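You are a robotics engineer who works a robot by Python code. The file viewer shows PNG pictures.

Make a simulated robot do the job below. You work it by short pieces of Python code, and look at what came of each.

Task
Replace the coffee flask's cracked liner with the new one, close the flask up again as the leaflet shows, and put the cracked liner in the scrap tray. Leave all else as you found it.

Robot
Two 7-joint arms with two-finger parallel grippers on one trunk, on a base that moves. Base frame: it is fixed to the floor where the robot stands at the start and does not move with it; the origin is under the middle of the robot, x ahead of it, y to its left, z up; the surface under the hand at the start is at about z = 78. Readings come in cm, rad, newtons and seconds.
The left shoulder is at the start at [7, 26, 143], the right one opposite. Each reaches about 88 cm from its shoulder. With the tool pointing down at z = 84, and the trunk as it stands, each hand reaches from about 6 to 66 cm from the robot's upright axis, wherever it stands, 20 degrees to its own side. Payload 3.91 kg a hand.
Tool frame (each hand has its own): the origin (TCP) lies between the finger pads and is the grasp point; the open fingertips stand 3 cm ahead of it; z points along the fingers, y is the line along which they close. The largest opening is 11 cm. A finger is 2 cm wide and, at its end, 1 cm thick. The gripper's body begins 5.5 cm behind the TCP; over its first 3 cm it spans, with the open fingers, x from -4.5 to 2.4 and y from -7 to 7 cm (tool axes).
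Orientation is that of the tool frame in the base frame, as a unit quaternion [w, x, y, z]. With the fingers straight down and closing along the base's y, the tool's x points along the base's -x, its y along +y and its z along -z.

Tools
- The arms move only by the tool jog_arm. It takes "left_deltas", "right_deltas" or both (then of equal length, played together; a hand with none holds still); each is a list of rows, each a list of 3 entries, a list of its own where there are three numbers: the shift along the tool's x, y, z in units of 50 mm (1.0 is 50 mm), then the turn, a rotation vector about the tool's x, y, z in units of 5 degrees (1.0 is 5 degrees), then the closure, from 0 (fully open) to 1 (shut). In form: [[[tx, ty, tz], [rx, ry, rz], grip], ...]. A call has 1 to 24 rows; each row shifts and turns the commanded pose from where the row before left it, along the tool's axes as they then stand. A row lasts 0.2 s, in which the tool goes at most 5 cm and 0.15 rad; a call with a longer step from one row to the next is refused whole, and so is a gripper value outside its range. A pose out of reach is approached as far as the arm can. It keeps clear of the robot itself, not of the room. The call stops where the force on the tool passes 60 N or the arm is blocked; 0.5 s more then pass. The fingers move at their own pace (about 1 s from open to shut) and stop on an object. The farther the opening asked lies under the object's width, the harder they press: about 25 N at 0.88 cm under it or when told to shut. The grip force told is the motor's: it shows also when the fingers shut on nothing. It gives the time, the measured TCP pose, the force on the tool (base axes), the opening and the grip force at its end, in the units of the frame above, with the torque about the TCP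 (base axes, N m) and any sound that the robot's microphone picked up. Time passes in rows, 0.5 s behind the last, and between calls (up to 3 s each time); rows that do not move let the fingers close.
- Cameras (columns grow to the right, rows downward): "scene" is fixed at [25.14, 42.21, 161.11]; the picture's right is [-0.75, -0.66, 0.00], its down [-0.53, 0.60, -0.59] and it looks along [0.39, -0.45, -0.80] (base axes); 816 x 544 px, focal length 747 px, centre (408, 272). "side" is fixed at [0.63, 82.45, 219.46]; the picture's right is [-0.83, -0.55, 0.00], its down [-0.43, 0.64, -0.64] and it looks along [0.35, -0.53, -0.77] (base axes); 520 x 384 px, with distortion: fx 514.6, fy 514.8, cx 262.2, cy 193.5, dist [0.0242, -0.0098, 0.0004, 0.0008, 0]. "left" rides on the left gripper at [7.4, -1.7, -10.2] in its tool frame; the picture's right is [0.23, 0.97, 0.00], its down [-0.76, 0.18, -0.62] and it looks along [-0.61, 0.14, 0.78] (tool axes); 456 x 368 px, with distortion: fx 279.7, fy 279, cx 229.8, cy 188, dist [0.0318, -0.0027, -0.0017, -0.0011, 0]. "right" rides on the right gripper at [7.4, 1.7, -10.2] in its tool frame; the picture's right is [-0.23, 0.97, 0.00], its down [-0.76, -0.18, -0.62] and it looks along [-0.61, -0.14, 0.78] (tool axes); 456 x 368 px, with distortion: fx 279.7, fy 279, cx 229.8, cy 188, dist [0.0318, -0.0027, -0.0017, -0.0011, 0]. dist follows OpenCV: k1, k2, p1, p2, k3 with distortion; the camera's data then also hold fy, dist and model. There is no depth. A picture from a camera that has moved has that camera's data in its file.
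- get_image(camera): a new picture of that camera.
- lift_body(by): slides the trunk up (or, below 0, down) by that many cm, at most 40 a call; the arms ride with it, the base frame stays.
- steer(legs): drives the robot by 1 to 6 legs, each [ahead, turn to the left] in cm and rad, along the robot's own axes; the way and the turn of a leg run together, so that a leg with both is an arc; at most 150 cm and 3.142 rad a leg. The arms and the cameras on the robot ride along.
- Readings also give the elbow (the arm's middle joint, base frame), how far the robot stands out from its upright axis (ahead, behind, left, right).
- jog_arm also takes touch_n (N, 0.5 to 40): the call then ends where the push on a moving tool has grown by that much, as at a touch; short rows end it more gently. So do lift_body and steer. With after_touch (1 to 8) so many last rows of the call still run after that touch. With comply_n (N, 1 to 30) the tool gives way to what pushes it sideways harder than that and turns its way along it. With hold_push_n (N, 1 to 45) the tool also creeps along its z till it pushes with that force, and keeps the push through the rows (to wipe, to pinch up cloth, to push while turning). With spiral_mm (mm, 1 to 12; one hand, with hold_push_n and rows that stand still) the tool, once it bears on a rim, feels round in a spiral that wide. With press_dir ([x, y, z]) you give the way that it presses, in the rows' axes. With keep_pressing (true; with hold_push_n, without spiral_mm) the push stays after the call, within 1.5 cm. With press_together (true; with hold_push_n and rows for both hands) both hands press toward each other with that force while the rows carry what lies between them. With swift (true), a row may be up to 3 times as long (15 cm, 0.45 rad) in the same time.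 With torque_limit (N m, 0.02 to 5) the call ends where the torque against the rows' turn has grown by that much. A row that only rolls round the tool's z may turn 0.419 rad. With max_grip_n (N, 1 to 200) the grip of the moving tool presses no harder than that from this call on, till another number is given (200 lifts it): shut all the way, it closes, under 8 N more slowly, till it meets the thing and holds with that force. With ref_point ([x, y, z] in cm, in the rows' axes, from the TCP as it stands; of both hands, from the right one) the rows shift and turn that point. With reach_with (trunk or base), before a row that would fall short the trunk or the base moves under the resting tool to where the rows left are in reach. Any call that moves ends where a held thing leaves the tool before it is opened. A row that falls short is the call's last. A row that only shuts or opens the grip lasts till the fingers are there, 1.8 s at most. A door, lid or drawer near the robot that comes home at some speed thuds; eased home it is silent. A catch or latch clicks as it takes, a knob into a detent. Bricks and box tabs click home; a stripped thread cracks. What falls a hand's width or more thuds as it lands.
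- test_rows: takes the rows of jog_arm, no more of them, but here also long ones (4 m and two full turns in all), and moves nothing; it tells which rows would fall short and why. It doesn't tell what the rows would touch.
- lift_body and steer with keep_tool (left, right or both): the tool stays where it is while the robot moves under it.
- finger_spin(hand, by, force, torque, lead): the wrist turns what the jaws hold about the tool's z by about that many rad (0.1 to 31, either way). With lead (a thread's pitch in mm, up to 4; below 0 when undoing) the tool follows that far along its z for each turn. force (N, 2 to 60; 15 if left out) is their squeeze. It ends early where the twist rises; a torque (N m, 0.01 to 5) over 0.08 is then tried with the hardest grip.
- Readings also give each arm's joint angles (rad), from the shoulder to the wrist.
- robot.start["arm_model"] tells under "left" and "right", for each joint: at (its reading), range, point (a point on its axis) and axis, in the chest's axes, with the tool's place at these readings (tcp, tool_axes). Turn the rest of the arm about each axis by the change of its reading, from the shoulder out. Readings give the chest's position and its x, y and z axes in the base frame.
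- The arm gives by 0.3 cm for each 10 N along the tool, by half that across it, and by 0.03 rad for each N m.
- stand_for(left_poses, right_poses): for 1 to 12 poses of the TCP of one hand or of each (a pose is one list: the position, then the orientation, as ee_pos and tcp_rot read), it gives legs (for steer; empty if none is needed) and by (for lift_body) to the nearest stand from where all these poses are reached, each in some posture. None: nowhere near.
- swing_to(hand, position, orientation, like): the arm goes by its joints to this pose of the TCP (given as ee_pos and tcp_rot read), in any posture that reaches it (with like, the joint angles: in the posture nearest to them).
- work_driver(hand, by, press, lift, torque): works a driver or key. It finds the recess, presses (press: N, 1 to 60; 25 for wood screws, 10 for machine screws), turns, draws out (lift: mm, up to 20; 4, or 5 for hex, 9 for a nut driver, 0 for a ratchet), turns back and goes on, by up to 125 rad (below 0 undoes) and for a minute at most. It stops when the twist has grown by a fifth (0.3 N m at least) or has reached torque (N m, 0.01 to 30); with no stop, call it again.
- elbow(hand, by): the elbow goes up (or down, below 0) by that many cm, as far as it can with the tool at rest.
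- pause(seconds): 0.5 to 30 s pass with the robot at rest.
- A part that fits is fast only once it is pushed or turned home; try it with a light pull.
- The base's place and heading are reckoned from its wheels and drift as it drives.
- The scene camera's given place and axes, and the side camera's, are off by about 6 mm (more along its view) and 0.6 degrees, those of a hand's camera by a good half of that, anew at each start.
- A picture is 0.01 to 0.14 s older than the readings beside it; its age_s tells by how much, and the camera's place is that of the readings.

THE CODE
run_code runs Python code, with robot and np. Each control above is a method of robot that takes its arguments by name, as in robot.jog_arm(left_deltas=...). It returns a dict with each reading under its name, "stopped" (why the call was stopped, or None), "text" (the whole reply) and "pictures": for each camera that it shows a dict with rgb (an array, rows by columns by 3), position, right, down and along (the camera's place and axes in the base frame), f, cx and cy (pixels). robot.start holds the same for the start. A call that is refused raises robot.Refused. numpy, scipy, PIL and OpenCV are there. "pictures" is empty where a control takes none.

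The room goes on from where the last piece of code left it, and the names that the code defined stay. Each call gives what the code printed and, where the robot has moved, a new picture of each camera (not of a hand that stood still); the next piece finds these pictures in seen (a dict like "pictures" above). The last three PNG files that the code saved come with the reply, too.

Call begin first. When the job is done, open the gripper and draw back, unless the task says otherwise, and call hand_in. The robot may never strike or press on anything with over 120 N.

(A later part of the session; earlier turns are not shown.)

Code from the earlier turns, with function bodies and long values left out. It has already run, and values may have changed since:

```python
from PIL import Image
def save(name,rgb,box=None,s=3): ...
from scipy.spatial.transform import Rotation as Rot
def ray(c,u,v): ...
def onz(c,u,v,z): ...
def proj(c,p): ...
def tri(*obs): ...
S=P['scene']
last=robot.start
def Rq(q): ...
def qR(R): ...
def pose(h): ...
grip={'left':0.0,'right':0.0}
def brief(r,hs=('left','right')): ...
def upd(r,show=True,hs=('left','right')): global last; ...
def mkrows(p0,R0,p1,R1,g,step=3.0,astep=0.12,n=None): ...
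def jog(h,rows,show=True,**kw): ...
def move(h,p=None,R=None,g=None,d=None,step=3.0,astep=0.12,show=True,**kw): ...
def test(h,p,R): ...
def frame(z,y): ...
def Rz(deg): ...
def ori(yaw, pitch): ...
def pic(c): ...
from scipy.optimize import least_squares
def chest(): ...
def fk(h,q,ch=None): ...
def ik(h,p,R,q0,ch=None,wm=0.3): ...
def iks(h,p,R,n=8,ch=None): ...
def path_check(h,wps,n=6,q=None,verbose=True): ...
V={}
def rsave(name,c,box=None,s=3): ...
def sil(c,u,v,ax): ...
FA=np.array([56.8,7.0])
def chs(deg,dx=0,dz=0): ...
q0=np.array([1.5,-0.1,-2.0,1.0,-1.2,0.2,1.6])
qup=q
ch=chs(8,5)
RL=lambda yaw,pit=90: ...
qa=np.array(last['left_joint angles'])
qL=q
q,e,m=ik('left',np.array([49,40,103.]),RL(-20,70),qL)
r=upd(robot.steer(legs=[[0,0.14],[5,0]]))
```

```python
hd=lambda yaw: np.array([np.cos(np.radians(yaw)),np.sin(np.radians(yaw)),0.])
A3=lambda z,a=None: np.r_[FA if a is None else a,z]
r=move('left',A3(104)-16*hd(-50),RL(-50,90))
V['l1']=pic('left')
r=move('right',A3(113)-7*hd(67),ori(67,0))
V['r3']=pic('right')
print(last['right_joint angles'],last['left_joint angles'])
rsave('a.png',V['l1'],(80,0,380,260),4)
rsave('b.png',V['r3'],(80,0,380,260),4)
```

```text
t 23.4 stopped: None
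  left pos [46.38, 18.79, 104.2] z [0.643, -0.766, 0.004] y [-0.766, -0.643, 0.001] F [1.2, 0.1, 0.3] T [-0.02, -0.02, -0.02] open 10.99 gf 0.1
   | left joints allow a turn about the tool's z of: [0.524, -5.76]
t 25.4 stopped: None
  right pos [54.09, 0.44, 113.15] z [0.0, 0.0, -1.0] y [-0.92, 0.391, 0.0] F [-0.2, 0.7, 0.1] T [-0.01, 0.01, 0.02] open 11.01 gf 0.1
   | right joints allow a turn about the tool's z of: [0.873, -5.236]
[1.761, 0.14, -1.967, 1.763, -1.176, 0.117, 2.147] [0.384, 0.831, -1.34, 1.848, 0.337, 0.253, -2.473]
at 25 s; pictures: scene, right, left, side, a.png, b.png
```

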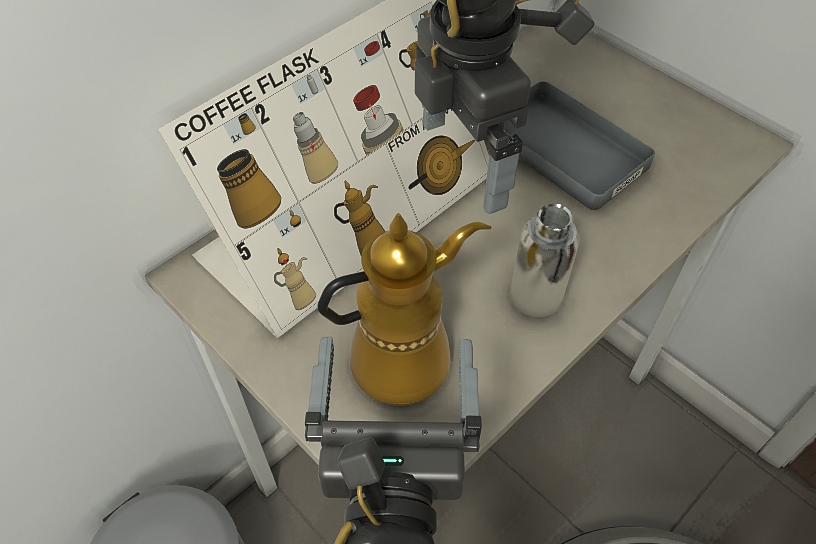

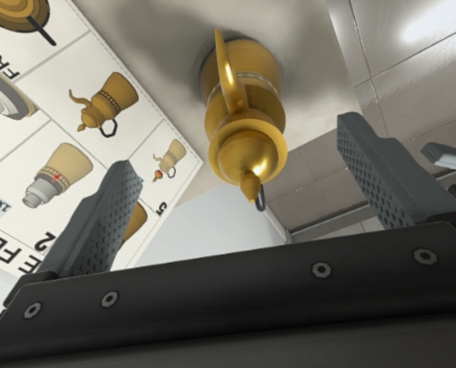

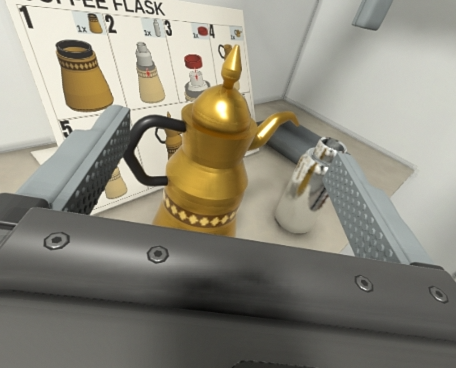

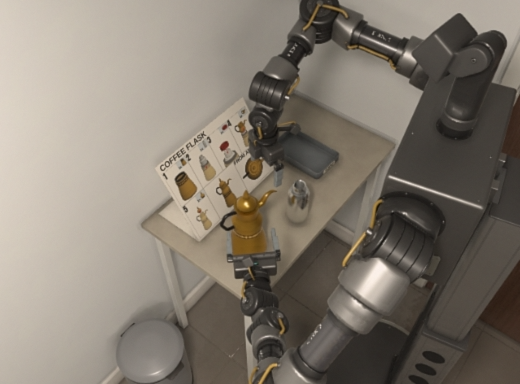

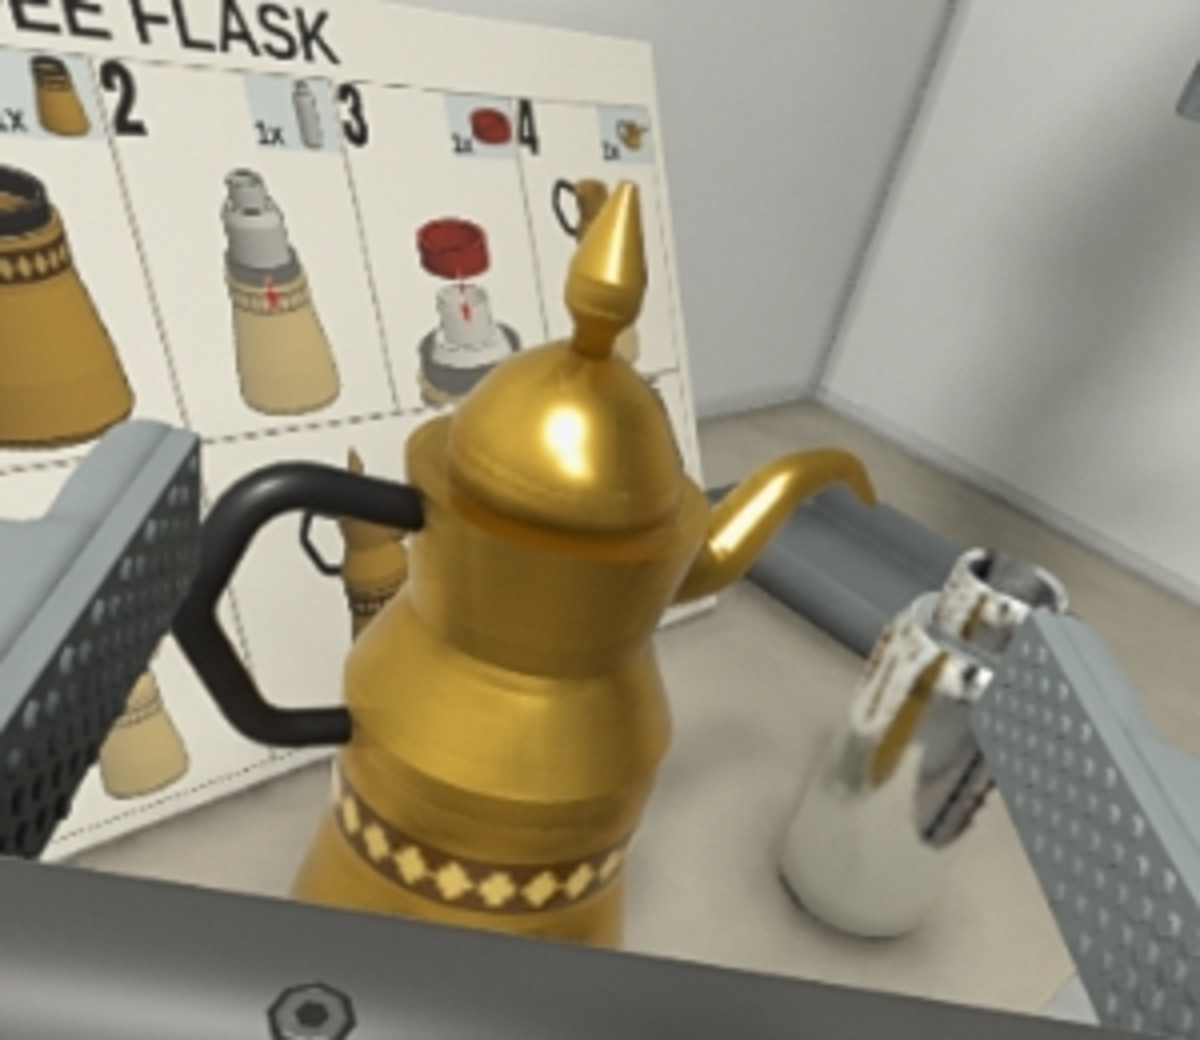

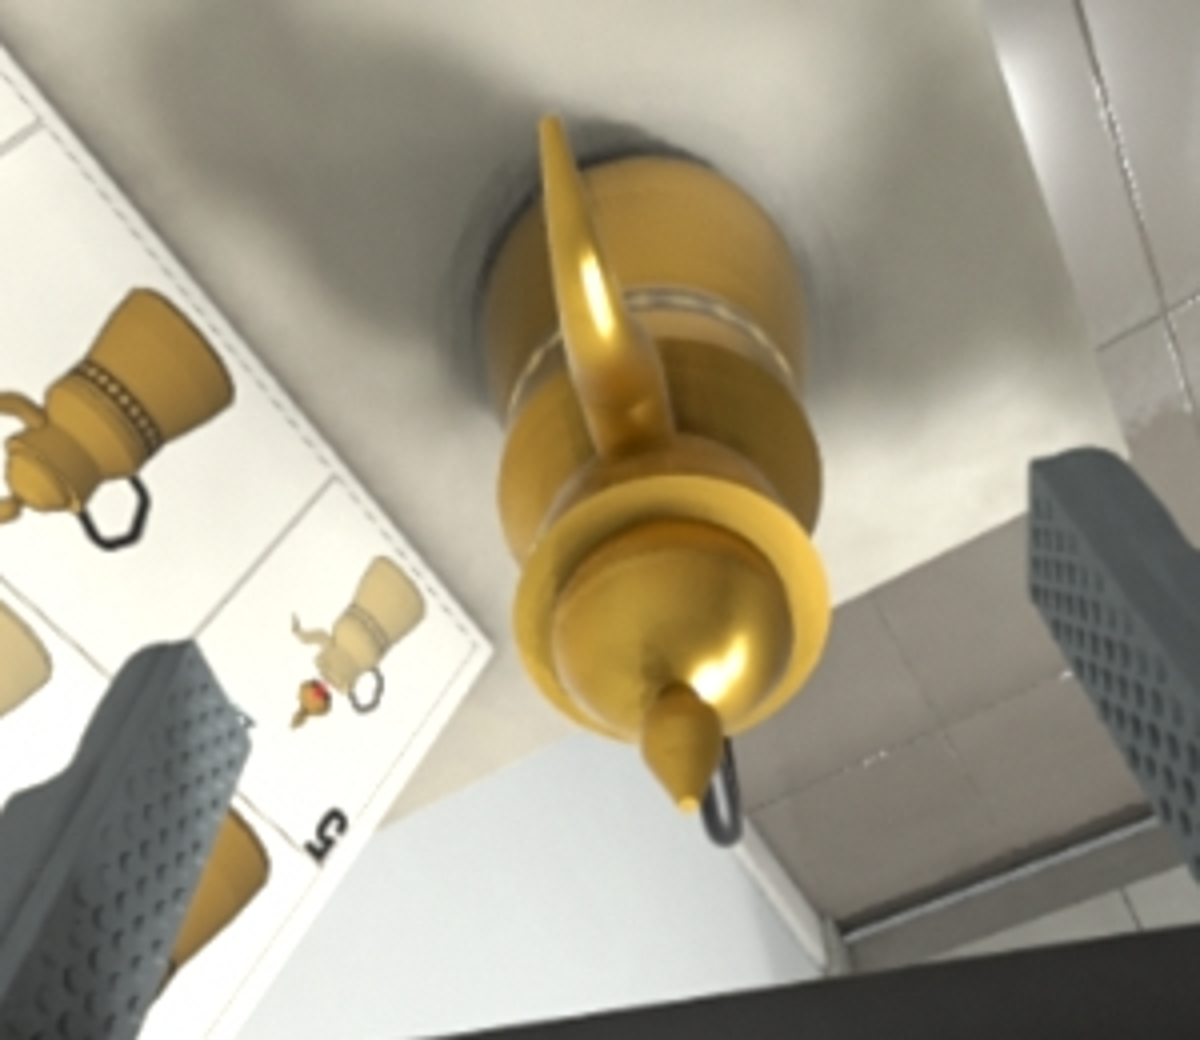

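```python
print(tri((V['l1'],80+627/4,183/4),(V['r3'],80+688/4,803/4)))
CAL=[]
def snap(h):
    r=robot.get_image(camera=h); c=r['pictures'][h]; c['tool']=pose(h); return c
def settle(h):
    return jog(h,[[[0,0,0],[0,0,0],grip[h]]]*2,show=False)
for yaw,back,z in [(40,2,112),(85,0,116),(130,2,112),(175,0,116),(220,2,112),(265,0,116),(310,2,112),(330,3,118)]:
    r=move('right',A3(z)-back*hd(yaw),ori(yaw,0),show=False); settle('right')
    CAL.append(snap('right'));print(yaw,last['right_ee_pos'],last['right_joint angles'])
def montage(name,items,half=20,s=8,cols=4):
    # items: (cam, (u,v)); crop centres are printed
    tiles=[];cs=[]
    for c,(u,v) in items:
        u=int(round(u));v=int(round(v));cs.append((u,v))
        im=Image.fromarray(c['rgb']).crop((u-half,v-half,u+half,v+half)).resize((2*half*s,2*half*s),Image.BICUBIC)
        a=np.array(im);a[:2]=255;a[:,:2]=255;tiles.append(a)
    while len(tiles)%cols: tiles.append(np.zeros_like(tiles[0]))
    Image.fromarray(np.vstack([np.hstack(tiles[i:i+cols]) for i in range(0,len(tiles),cols)])).save(name);return cs
tip=np.array([56.8,7,106.7]);sp=np.array([52.6,-3,98.9])
cs1=montage('a.png',[(c,proj(c,tip)[0]) for c in CAL]);print(cs1)
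Image.fromarray(np.vstack([np.hstack([c['rgb'] for c in CAL[i:i+4]]) for i in (0,4)])).save('b.png')
```

```text
(array([ 56.6 ,   6.99, 106.63]), [0.32823267491734254, 0.32823267491734165])
40 [55.1, 5.88, 112.01] [1.677, 0.01, -1.911, 1.546, -1.232, 0.115, 2.546]
85 [56.83, 6.89, 115.86] [1.805, -0.033, -1.993, 1.494, -1.159, 0.269, 1.756]
130 [58.18, 5.56, 112.12] [1.819, -0.052, -2.187, 1.491, -0.955, 0.291, 1.0]
175 [56.93, 7.08, 115.99] [1.93, -0.103, -2.22, 1.536, -0.895, 0.384, 0.302]
220 [58.08, 8.1, 111.95] [1.805, -0.127, -2.199, 1.4, -0.955, 0.335, -0.576]
265 [56.99, 7.14, 115.94] [1.927, -0.103, -2.215, 1.532, -0.901, 0.374, -1.267]
310 [55.44, 8.32, 112.11] [1.84, -0.134, -2.206, 1.518, -0.911, 0.295, -2.03]
330 [54.11, 8.68, 118.03] [1.988, -0.124, -2.18, 1.614, -0.887, 0.391, -2.307]
[(233, 155), (230, 101), (241, 154), (232, 105), (236, 153), (226, 105), (238, 152), (236, 128)]
at 43 s; pictures: scene, right, side, a.png, b.png
```

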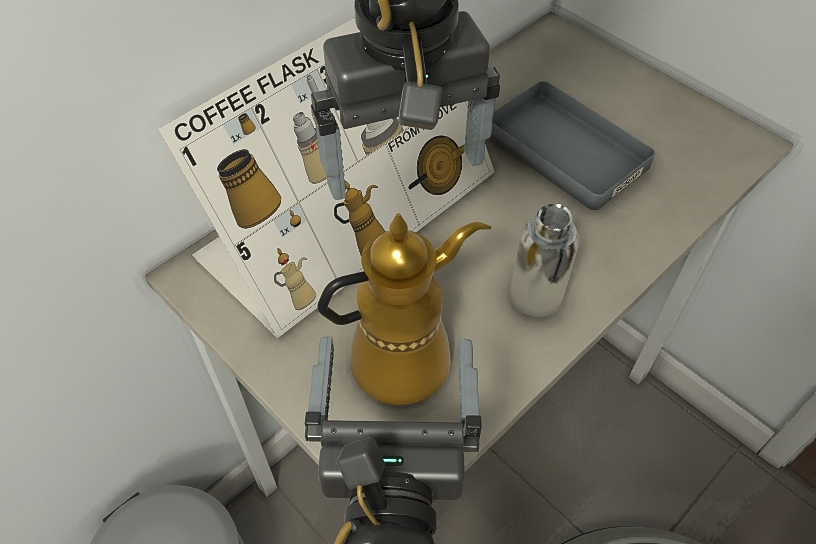

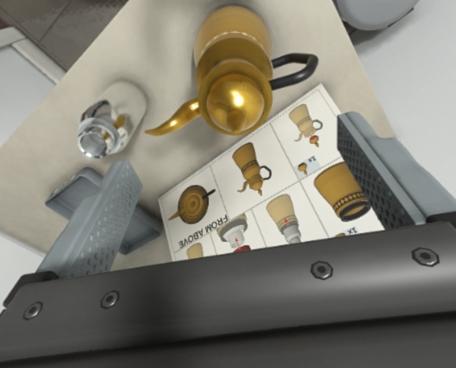

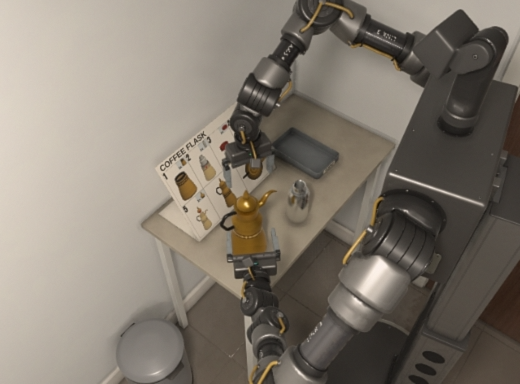

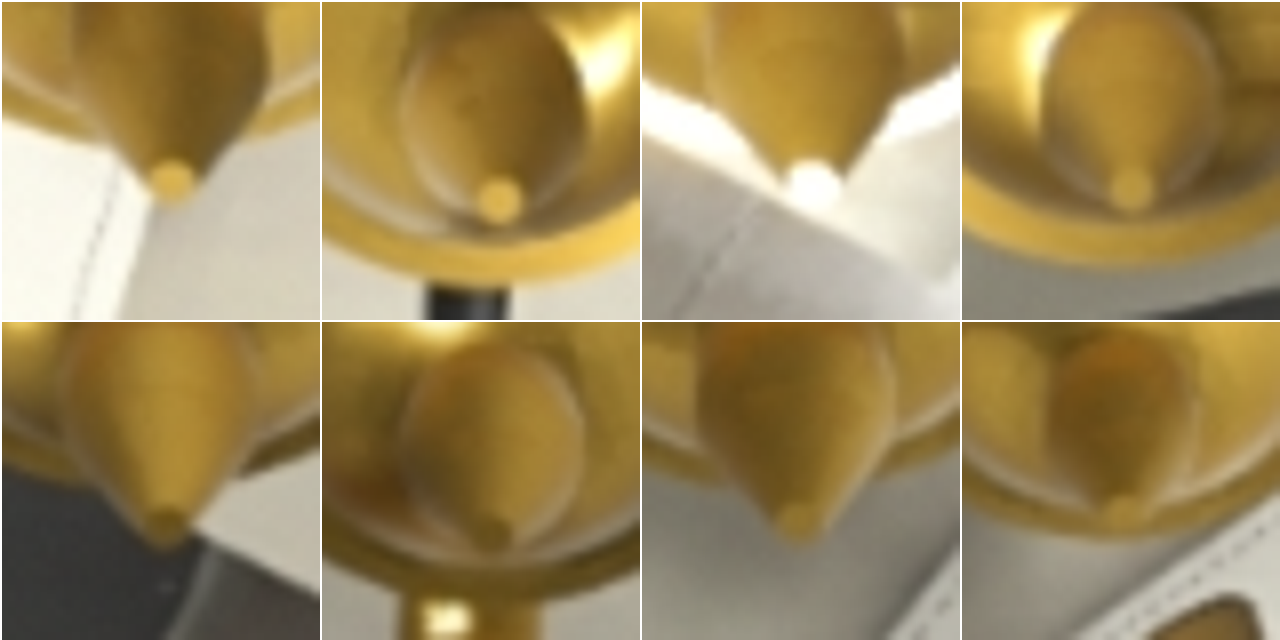

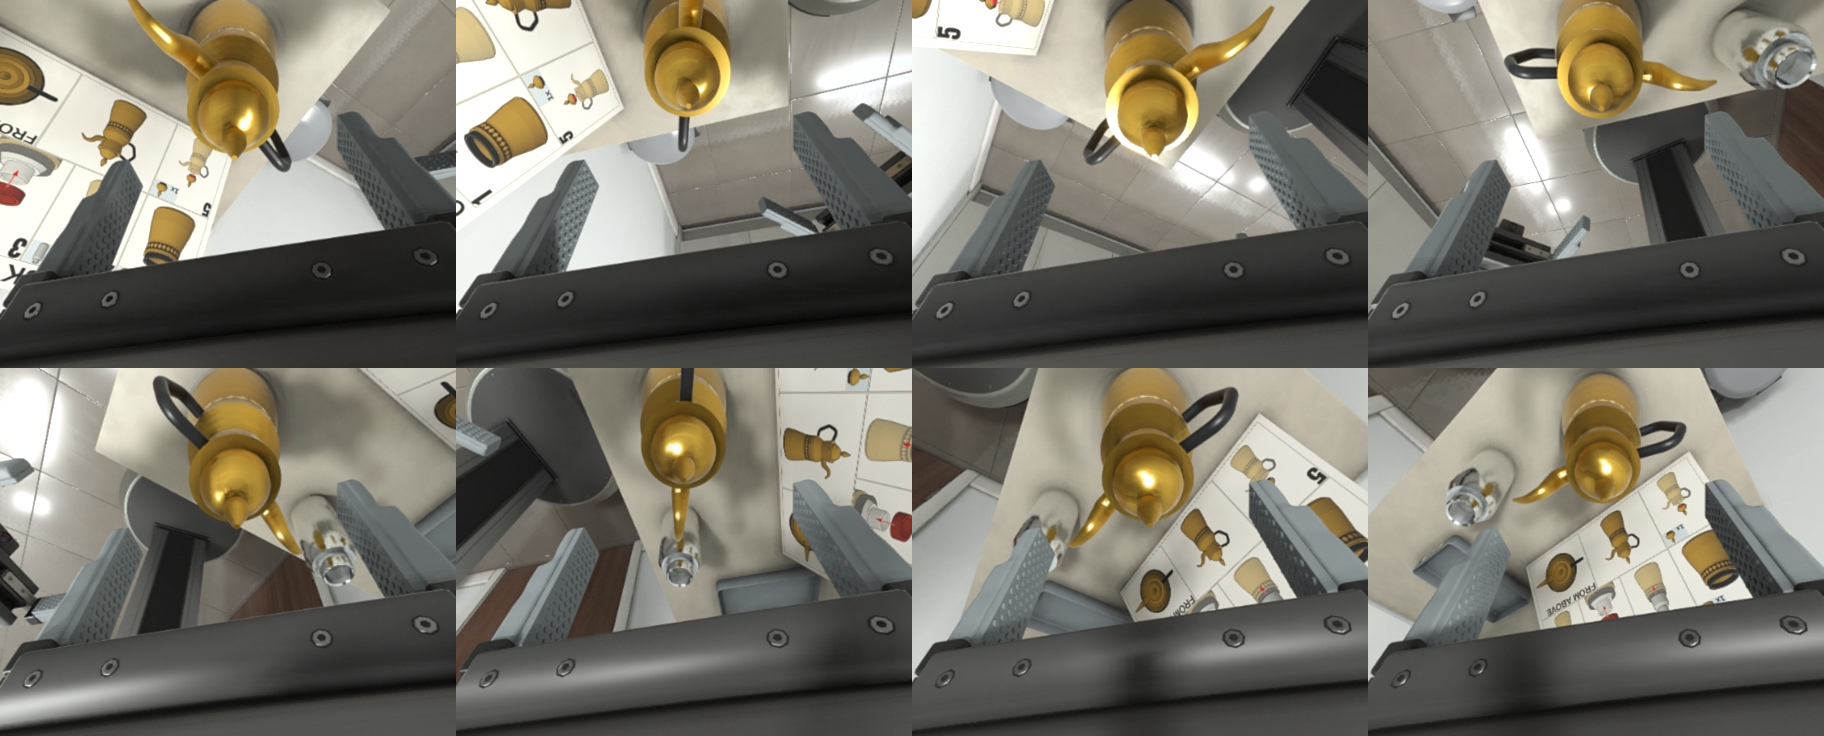

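```python
def unm(cs,pts,half=20,s=8,cols=4):
    out=[]
    for i,((u,v),p) in enumerate(zip(cs,pts)):
        if p is None: out.append(None);continue
        out.append((u-half+(p[0]-(i%cols)*2*half*s)/s,v-half+(p[1]-(i//cols)*2*half*s)/s))
    return out
tipobs=unm(cs1,[(172,181),(500,201),(814,182),(1132,189),(167,526),(493,533),(799,521),(1124,508)])
lc=np.array([71.2,15.2,78]);lmo=np.array([50,-12.1,95.1])
cs2=montage('a.png',[(c,np.clip(proj(c,lc)[0],-100,600)) for c in CAL]);print(cs2)
cs3=montage('b.png',[(CAL[i],proj(CAL[i],lmo)[0]) for i in (3,4,5,7)],half=30,s=6);print(cs3)
```

```text
[(235, 149), (167, 107), (122, 54), (130, -77), (225, -100), (317, -87), (350, 39), (323, 80)]
[(428, 64), (341, 204), (224, 206), (95, 144)]
at 43 s; pictures: a.png, b.png
```

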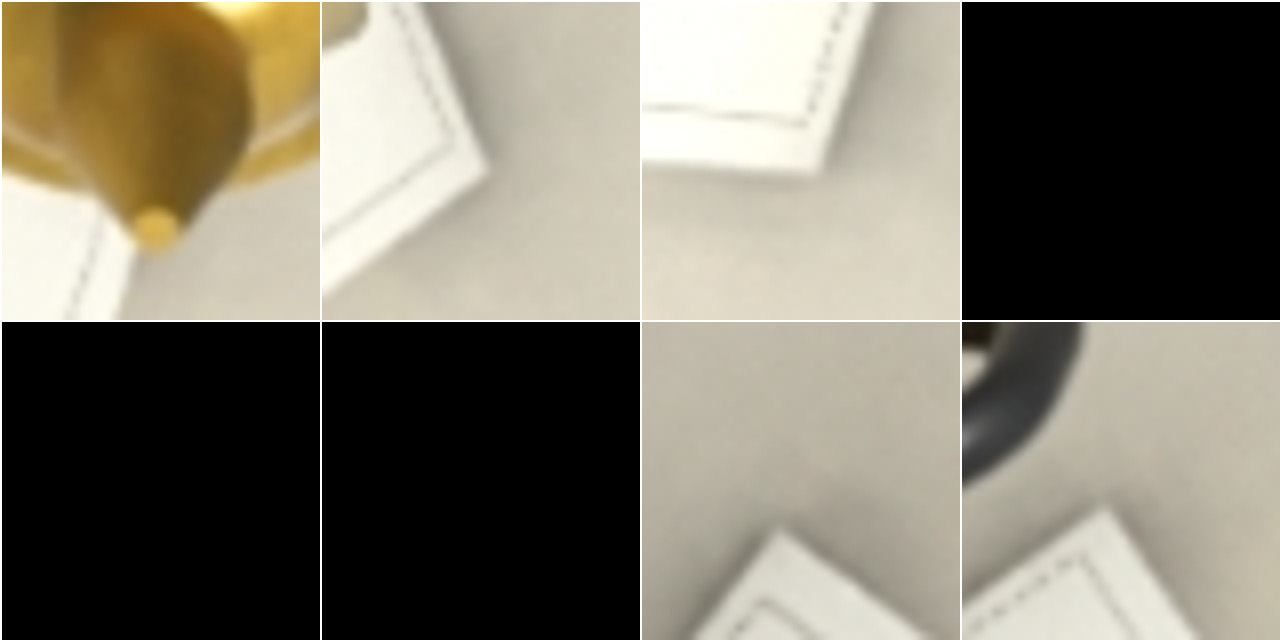

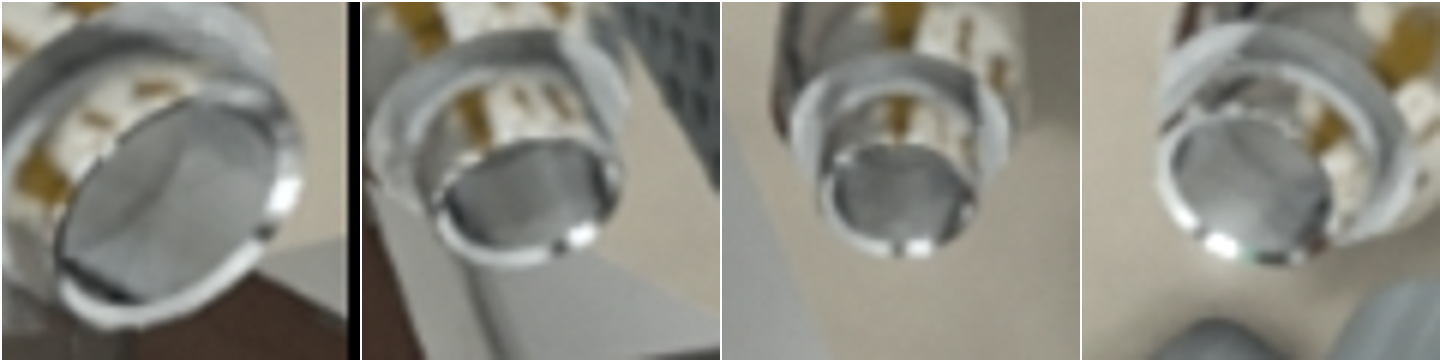

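```python
lcobs=unm(cs2,[None,(492,171),(820,176),None,None,None,(779,525),(1106,506)])
lmobs=unm(cs3,[(177,210),(528,200),(899,198),(1246,186)],half=30,s=6)
def corr(c,x):
    M=np.array([c['right'],c['down'],c['along']],float).T
    d=dict(c);d['position']=np.array(c['position'])+M@x[:3];M2=M@Rot.from_rotvec(np.radians(x[3:6])).as_matrix()
    d['right'],d['down'],d['along']=M2[:,0],M2[:,1],M2[:,2];return d
OBS=[(CAL[i],0,tipobs[i]) for i in range(8)]+[(CAL[i],1,lcobs[i]) for i in range(8) if lcobs[i]]+[(CAL[i],2,o) for i,o in zip((3,4,5,7),lmobs)]
OBS+=[(V['r3'],0,(80+688/4,803/4)),(V['r3'],1,(80+492/4,648/4))]
def res(x):
    out=[]
    for c,k,uv in OBS: out+=list((proj(corr(c,x[:6]),x[6+3*k:9+3*k])[0]-uv)/0.5)
    return np.r_[out,x[:3]/0.25,x[3:6]/0.3]
s=least_squares(res,np.r_[np.zeros(6),tip,lc,lmo])
print(s.x,np.sqrt(np.diag(np.linalg.inv(s.jac.T@s.jac))));print(s.fun*0.5)
XR=s.x[:6].copy()
```

```text
[ -0.14  -0.26  -0.28   0.13   0.16  -0.09  56.77   6.95 106.57  71.
  14.94  78.11  49.64 -12.6   94.53] [0.05 0.17 0.2  0.17 0.15 0.18 0.01 0.01 0.27 0.13 0.1  0.5  0.1  0.15
 0.35]
[-0.8   0.54 -0.76 -0.65  0.65  0.48  0.46  1.45  0.54 -0.81 -0.89 -1.09
  0.41 -0.66 -0.22  0.79 -0.95 -0.06  0.51  0.06  0.14 -0.28 -0.14  0.08
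  0.34  0.78  0.7  -0.78 -0.67 -0.47  0.24  0.29  0.03  0.06  0.29  0.15
 -0.27 -0.52 -0.56  0.21  0.26 -0.16]
at 43 s; pictures: none, as the robot has not moved
```

```python
FA=np.array([56.77,6.95]);LN=np.array([49.64,-12.6])
def snapc(h):
    c=snap(h); return corr(c,XR) if h=='right' else c
def fine(h,p,R,n=3,tol=0.06,**kw):
    # the rows shift the commanded pose, so correct by the measured error
    r=move(h,p,R,show=False,**kw)
    if r['stopped']: return r
    for i in range(n):
        settle(h);p0,R0=pose(h)
        if np.linalg.norm(p0-p)<tol and (R0.inv()*R).magnitude()<0.004: break
        r=move(h,p,R,show=False,**kw)
    brief(last,(h,));return r
r=move('right',A3(114),ori(150,0),show=False)
r=move('left',A3(89)-14*hd(-50),RL(-50,90))
r=fine('left',A3(89)-9*hd(-50),RL(-50,90))
print(last['left_joint angles'],last['left_elbow'],last['chest position'])
test('left',A3(89)-1.2*hd(-50),RL(-50,90))
```

```text
t 48.0 stopped: None
  left pos [47.61, 17.79, 88.98] z [0.641, -0.768, -0.0] y [-0.768, -0.641, -0.008] F [-0.3, -0.6, -0.4] T [0.0, -0.01, 0.02] open 10.99 gf 0.0
   | left joints allow a turn about the tool's z of: [1.222, -6.283]
t 51.9 stopped: None
  left pos [51.19, 13.68, 88.83] z [0.64, -0.768, -0.001] y [-0.768, -0.64, -0.006] F [-0.2, -0.1, -0.3] T [0.02, -0.02, 0.02] open 10.99 gf 0.1
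   | left joints allow a turn about the tool's z of: [1.396, -6.283]
[0.363, 0.401, -1.34, 1.068, 0.363, 0.634, -2.461] [20.03, 41.03, 109.58] [4.97, 0.64, 143.02]
every row is in reach
at 52 s; pictures: scene, right, left, side
```

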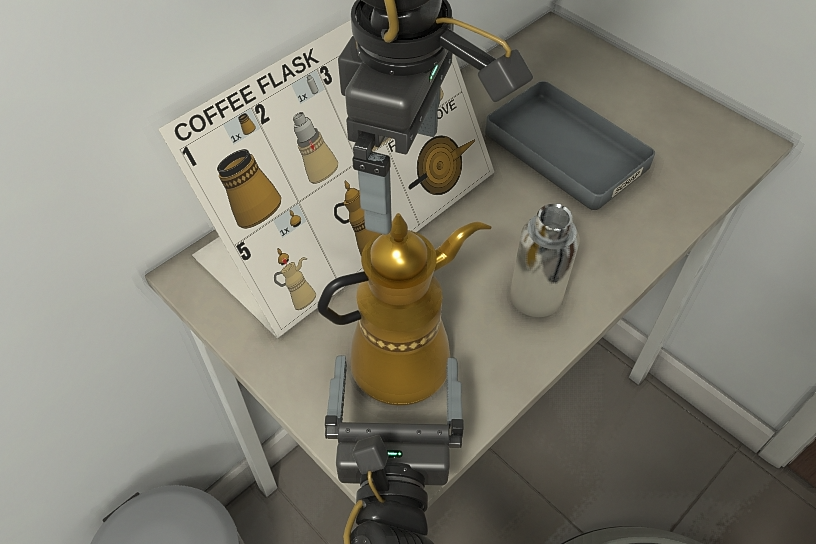

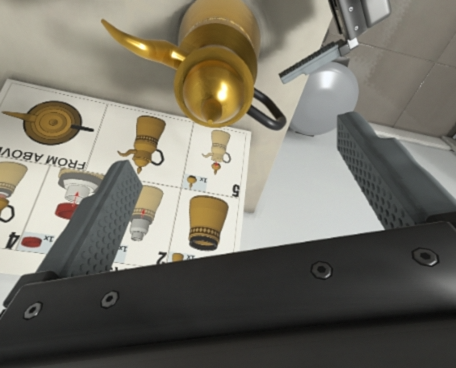

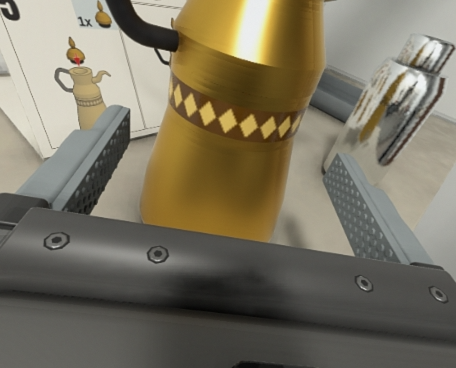

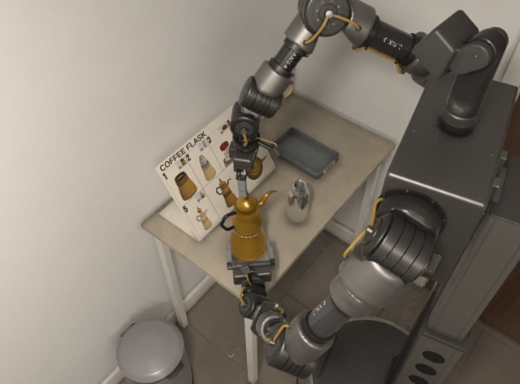

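```python
brief(last);print(last['right_joint angles'])
for i in range(3):
    settle('left');print(last['left_ee_pos'],last['chest position'])
for d in (0.1,0.1,0.1,-0.1,-0.1,-0.1):
    move('left',d=[0,0,d],show=False);print(d,last['left_ee_pos'],last['chest position'])
```

```text
t 51.9 stopped: None
  left pos [51.19, 13.68, 88.83] z [0.64, -0.768, -0.001] y [-0.768, -0.64, -0.006] F [-0.2, -0.1, -0.3] T [0.02, -0.02, 0.02] open 10.99 gf 0.1
  right pos [54.77, 8.26, 116.92] z [-0.004, -0.003, -1.0] y [-0.375, 0.927, -0.001] F [0.7, 0.3, -0.1] T [-0.01, 0.01, -0.01] open 11.01 gf 0.1
   | left joints allow a turn about the tool's z of: [1.396, -6.283]
[2.147, -0.291, -2.552, 1.639, -0.391, 0.489, -3.016]
[51.18, 13.69, 88.83] [4.97, 0.65, 143.02]
[51.18, 13.7, 88.83] [4.97, 0.65, 143.02]
[51.18, 13.7, 88.83] [4.97, 0.65, 143.02]
0.1 [50.93, 13.64, 89.03] [4.98, 0.65, 143.02]
0.1 [51.07, 13.84, 89.02] [4.98, 0.64, 143.02]
0.1 [51.0, 13.75, 89.14] [4.97, 0.65, 143.02]
-0.1 [51.14, 13.74, 89.11] [4.97, 0.65, 143.02]
-0.1 [51.16, 13.75, 89.1] [4.97, 0.65, 143.02]
-0.1 [51.13, 13.69, 88.85] [4.98, 0.64, 143.02]
at 56 s; pictures: scene, left, side
```

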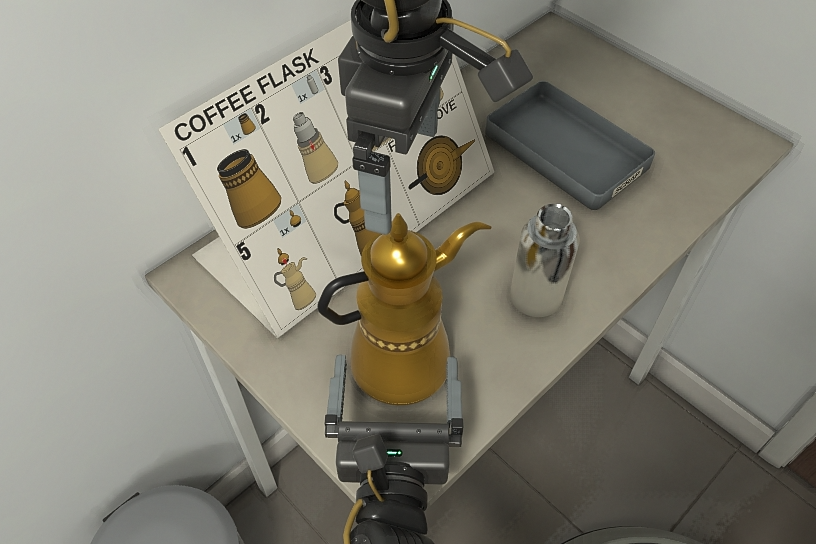

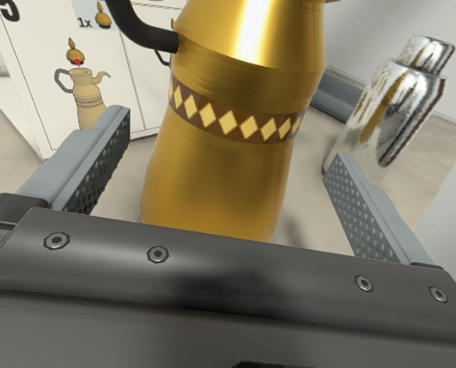

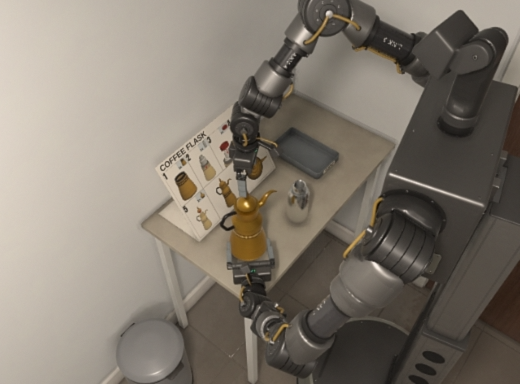

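```python
def jog(h,rows,show=True,**kw):
    r=robot.jog_arm(**{h+'_deltas':rows},**kw); grip[h]=rows[-1][2]
    if 'out of reach' in r['text'] and not r['stopped']: r['stopped']='reach'
    return upd(r,show,(h,))
for yaw in (300,220,150):
    r=move('right',A3(115),ori(yaw,0),show=False)
print(last['right_joint angles'])
r=move('left',A3(89)-1.3*hd(-50),RL(-50,90),step=1.0,touch_n=4)
c=snapc('right');rsave('a.png',c,(80,0,380,260),4)
rsave('b.png',pic('scene'),(300,270,500,460),5)
```

```text
[1.768, -0.03, -1.953, 1.48, -1.201, 0.23, 0.599]
t 67.8 stopped: None
  left pos [56.03, 7.86, 89.0] z [0.64, -0.769, -0.001] y [-0.769, -0.64, 0.004] F [-0.3, -0.6, 0.4] T [0.01, 0.03, 0.01] open 10.99 gf 0.1
   | left joints allow a turn about the tool's z of: [1.571, -6.283]
at 68 s; pictures: scene, right, left, side, a.png, b.png
```

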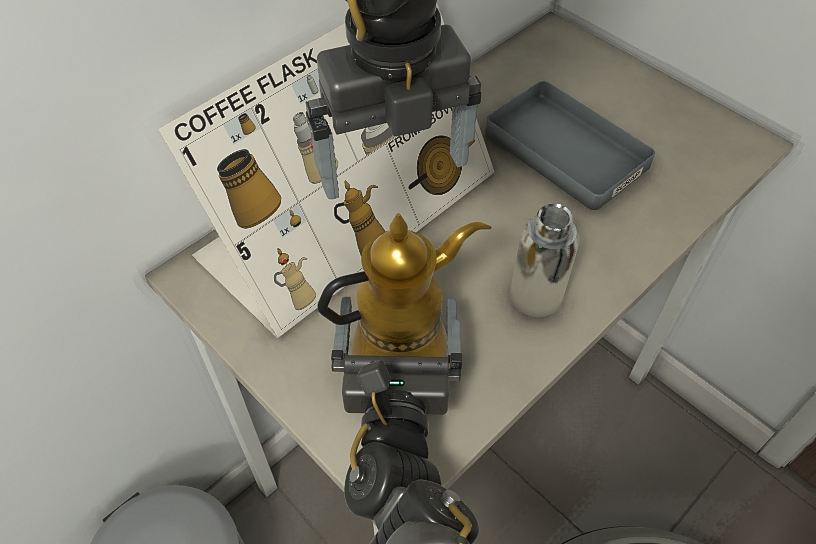

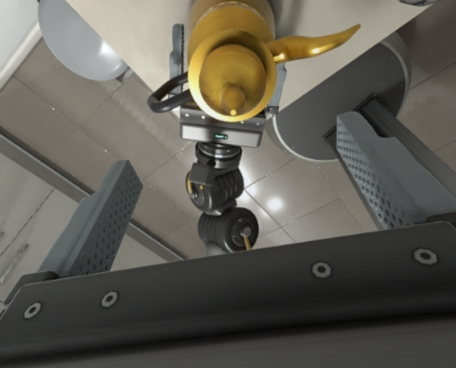

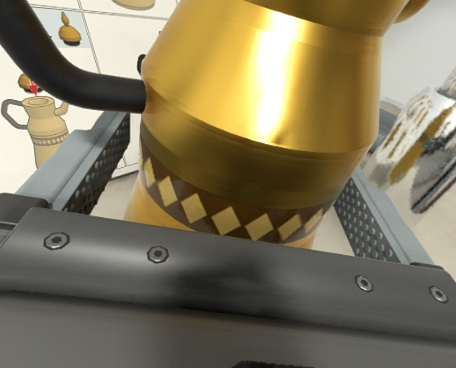

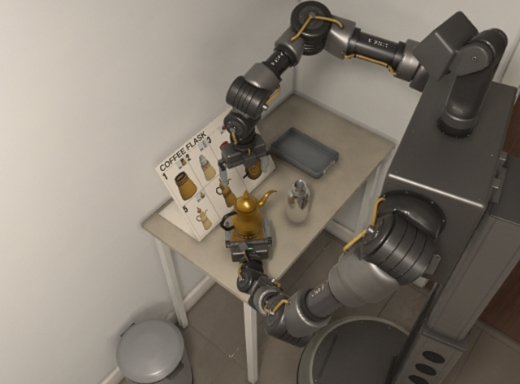

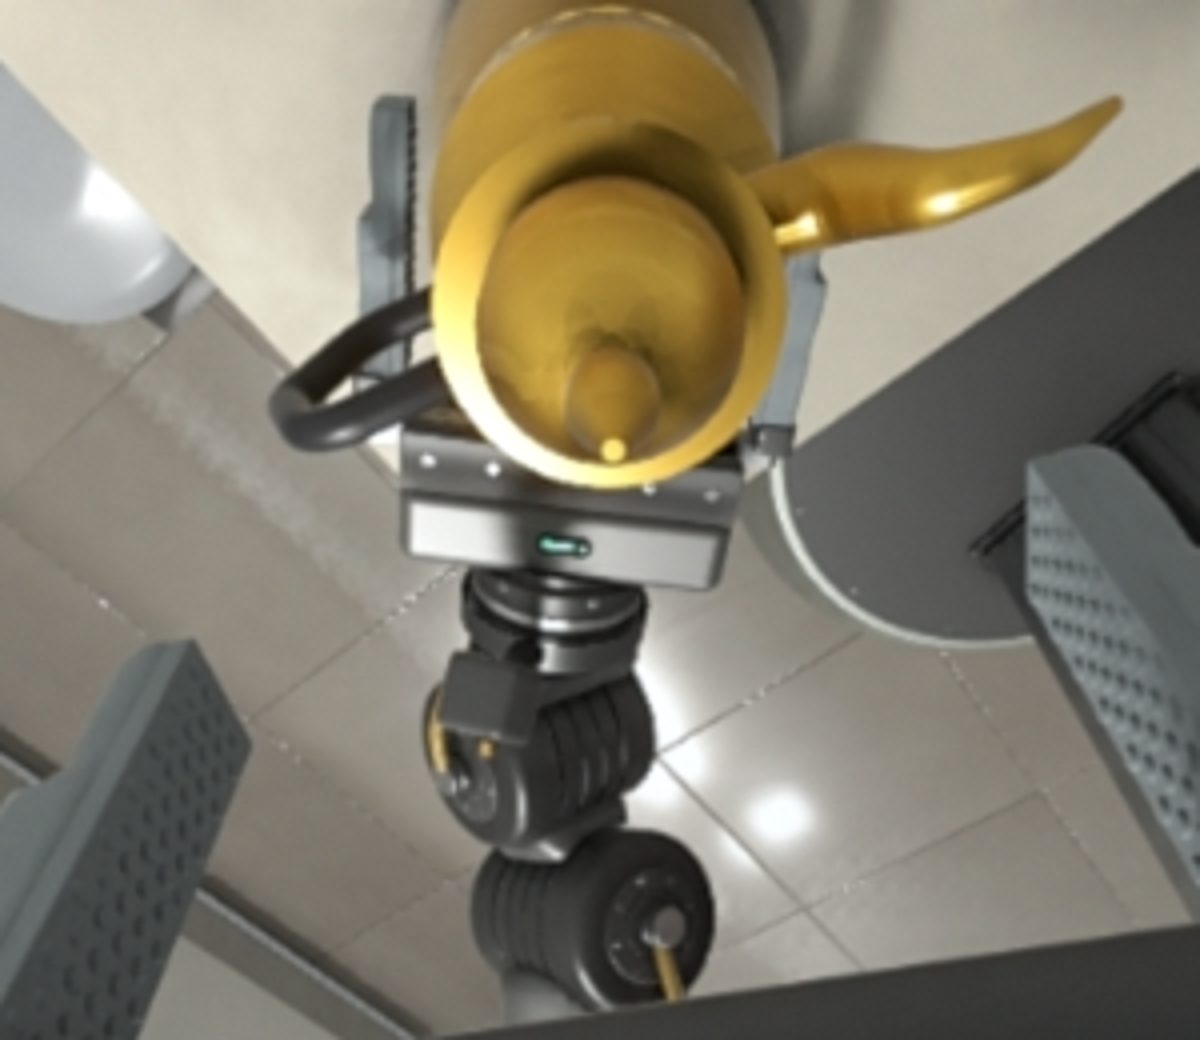

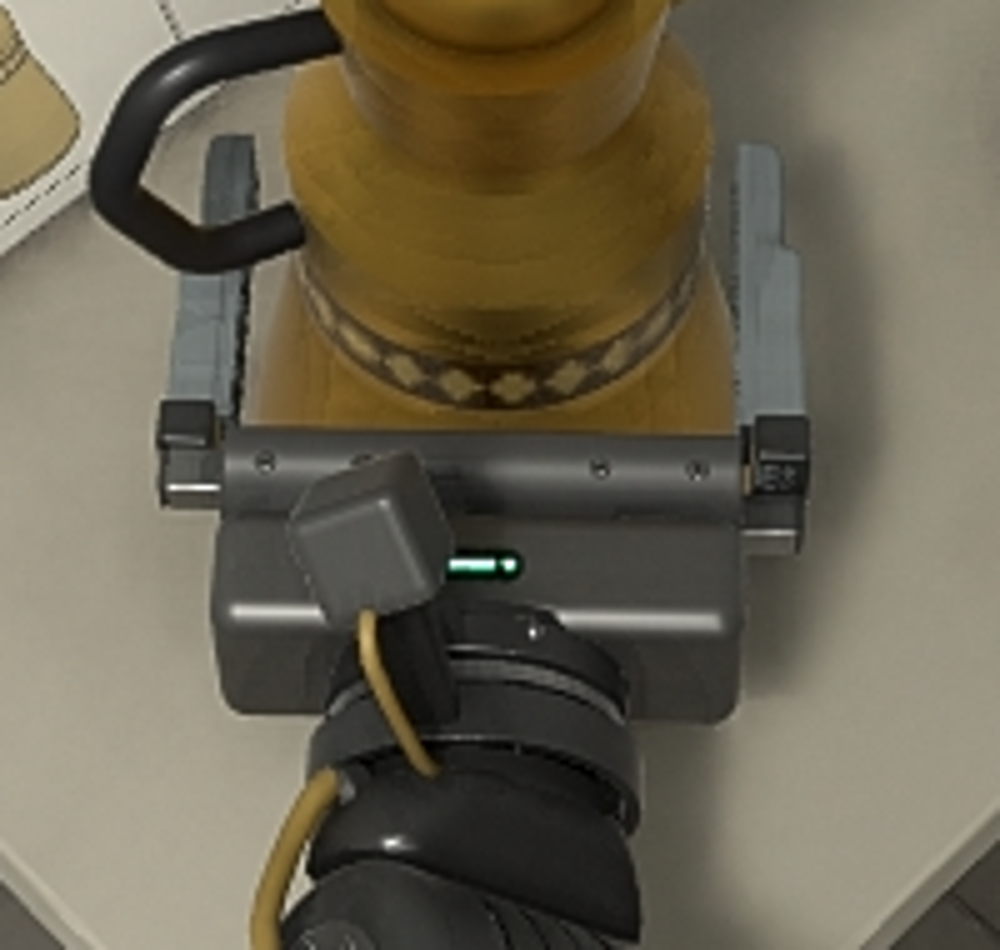

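```python
def setgrip(h,g,n=1,**kw):
    return jog(h,[[[0,0,0],[0,0,0],g]]*n,**kw)
move('left',d=0.15*np.array([-0.77,-0.64,0]),show=False)
r=setgrip('left',0.13)
r=setgrip('left',1.0,3,max_grip_n=25)
r=upd(robot.pause(seconds=1))
```

```text
t 69.1 stopped: None
  left pos [55.96, 7.66, 88.95] z [0.649, -0.76, -0.001] y [-0.76, -0.649, 0.004] F [0.2, 0.1, 0.1] T [0.03, -0.01, 0.04] open 9.61 gf 0.0
   | left joints allow a turn about the tool's z of: [1.571, -6.283]
t 70.7 stopped: None
  left pos [55.99, 7.71, 88.94] z [0.644, -0.765, -0.005] y [-0.765, -0.644, 0.004] F [-1.0, -0.3, 0.1] T [0.16, 0.05, -0.17] open 9.38 gf 25.3
   | left joints allow a turn about the tool's z of: [1.571, -6.283]
t 71.7 stopped: None
  left pos [56.0, 7.7, 88.94] z [0.644, -0.765, -0.005] y [-0.765, -0.644, 0.004] F [-1.7, -0.8, -1.4] T [-0.02, -0.08, -0.05] open 9.38 gf 24.6
  right pos [56.83, 7.05, 114.95] z [0.001, 0.002, -1.0] y [-0.493, -0.87, -0.002] F [-0.8, -1.0, 0.3] T [0.0, 0.01, 0.0] open 11.01 gf 0.0
at 72 s; pictures: scene, left, side
```

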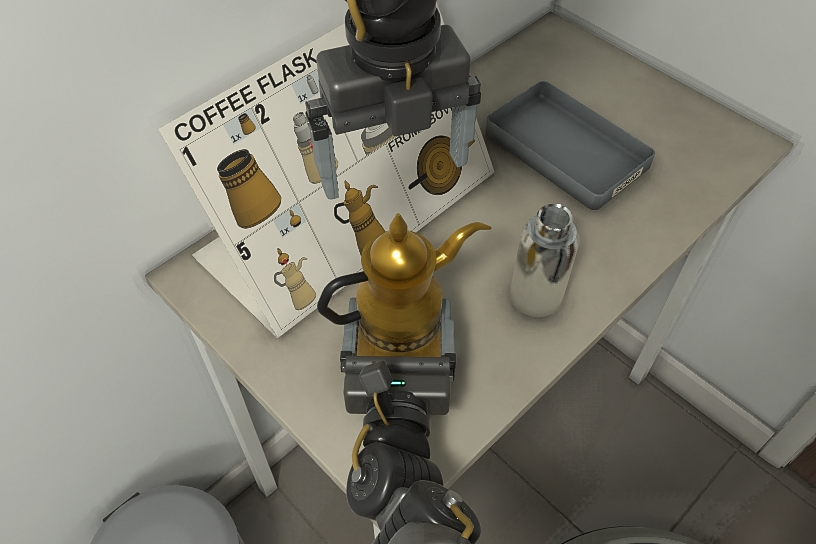

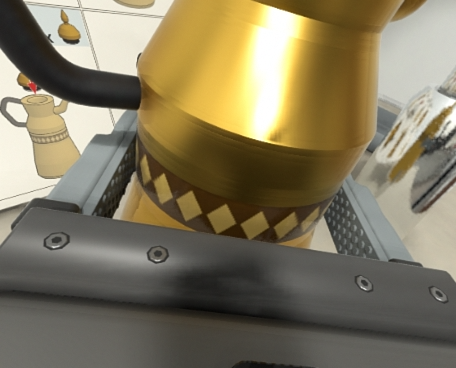

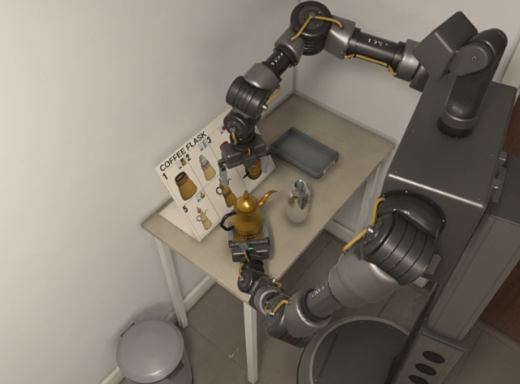

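```python
r=move('right',A3(113),ori(67,0),g=0.65,show=False)
r=move('right',A3(106.5),ori(67,0),step=1.0,touch_n=4)
c=snapc('right');V['k']=c;print(proj(c,A3(106.57)),proj(c,pose('right')[0]))
rsave('a.png',c,(130,80,330,280),5)
rsave('b.png',pic('scene'),(300,130,500,330),5)
```

```text
t 77.9 stopped: None
  right pos [56.67, 7.01, 106.34] z [0.001, -0.002, -1.0] y [-0.923, 0.386, -0.002] F [-0.9, 0.4, -0.2] T [-0.07, 0.03, 0.0] open 3.86 gf 0.1
   | right joints allow a turn about the tool's z of: [1.047, -5.236]
[[231.03 188.95]] [[233.55 185.66]]
at 78 s; pictures: scene, right, left, side, a.png, b.png
```

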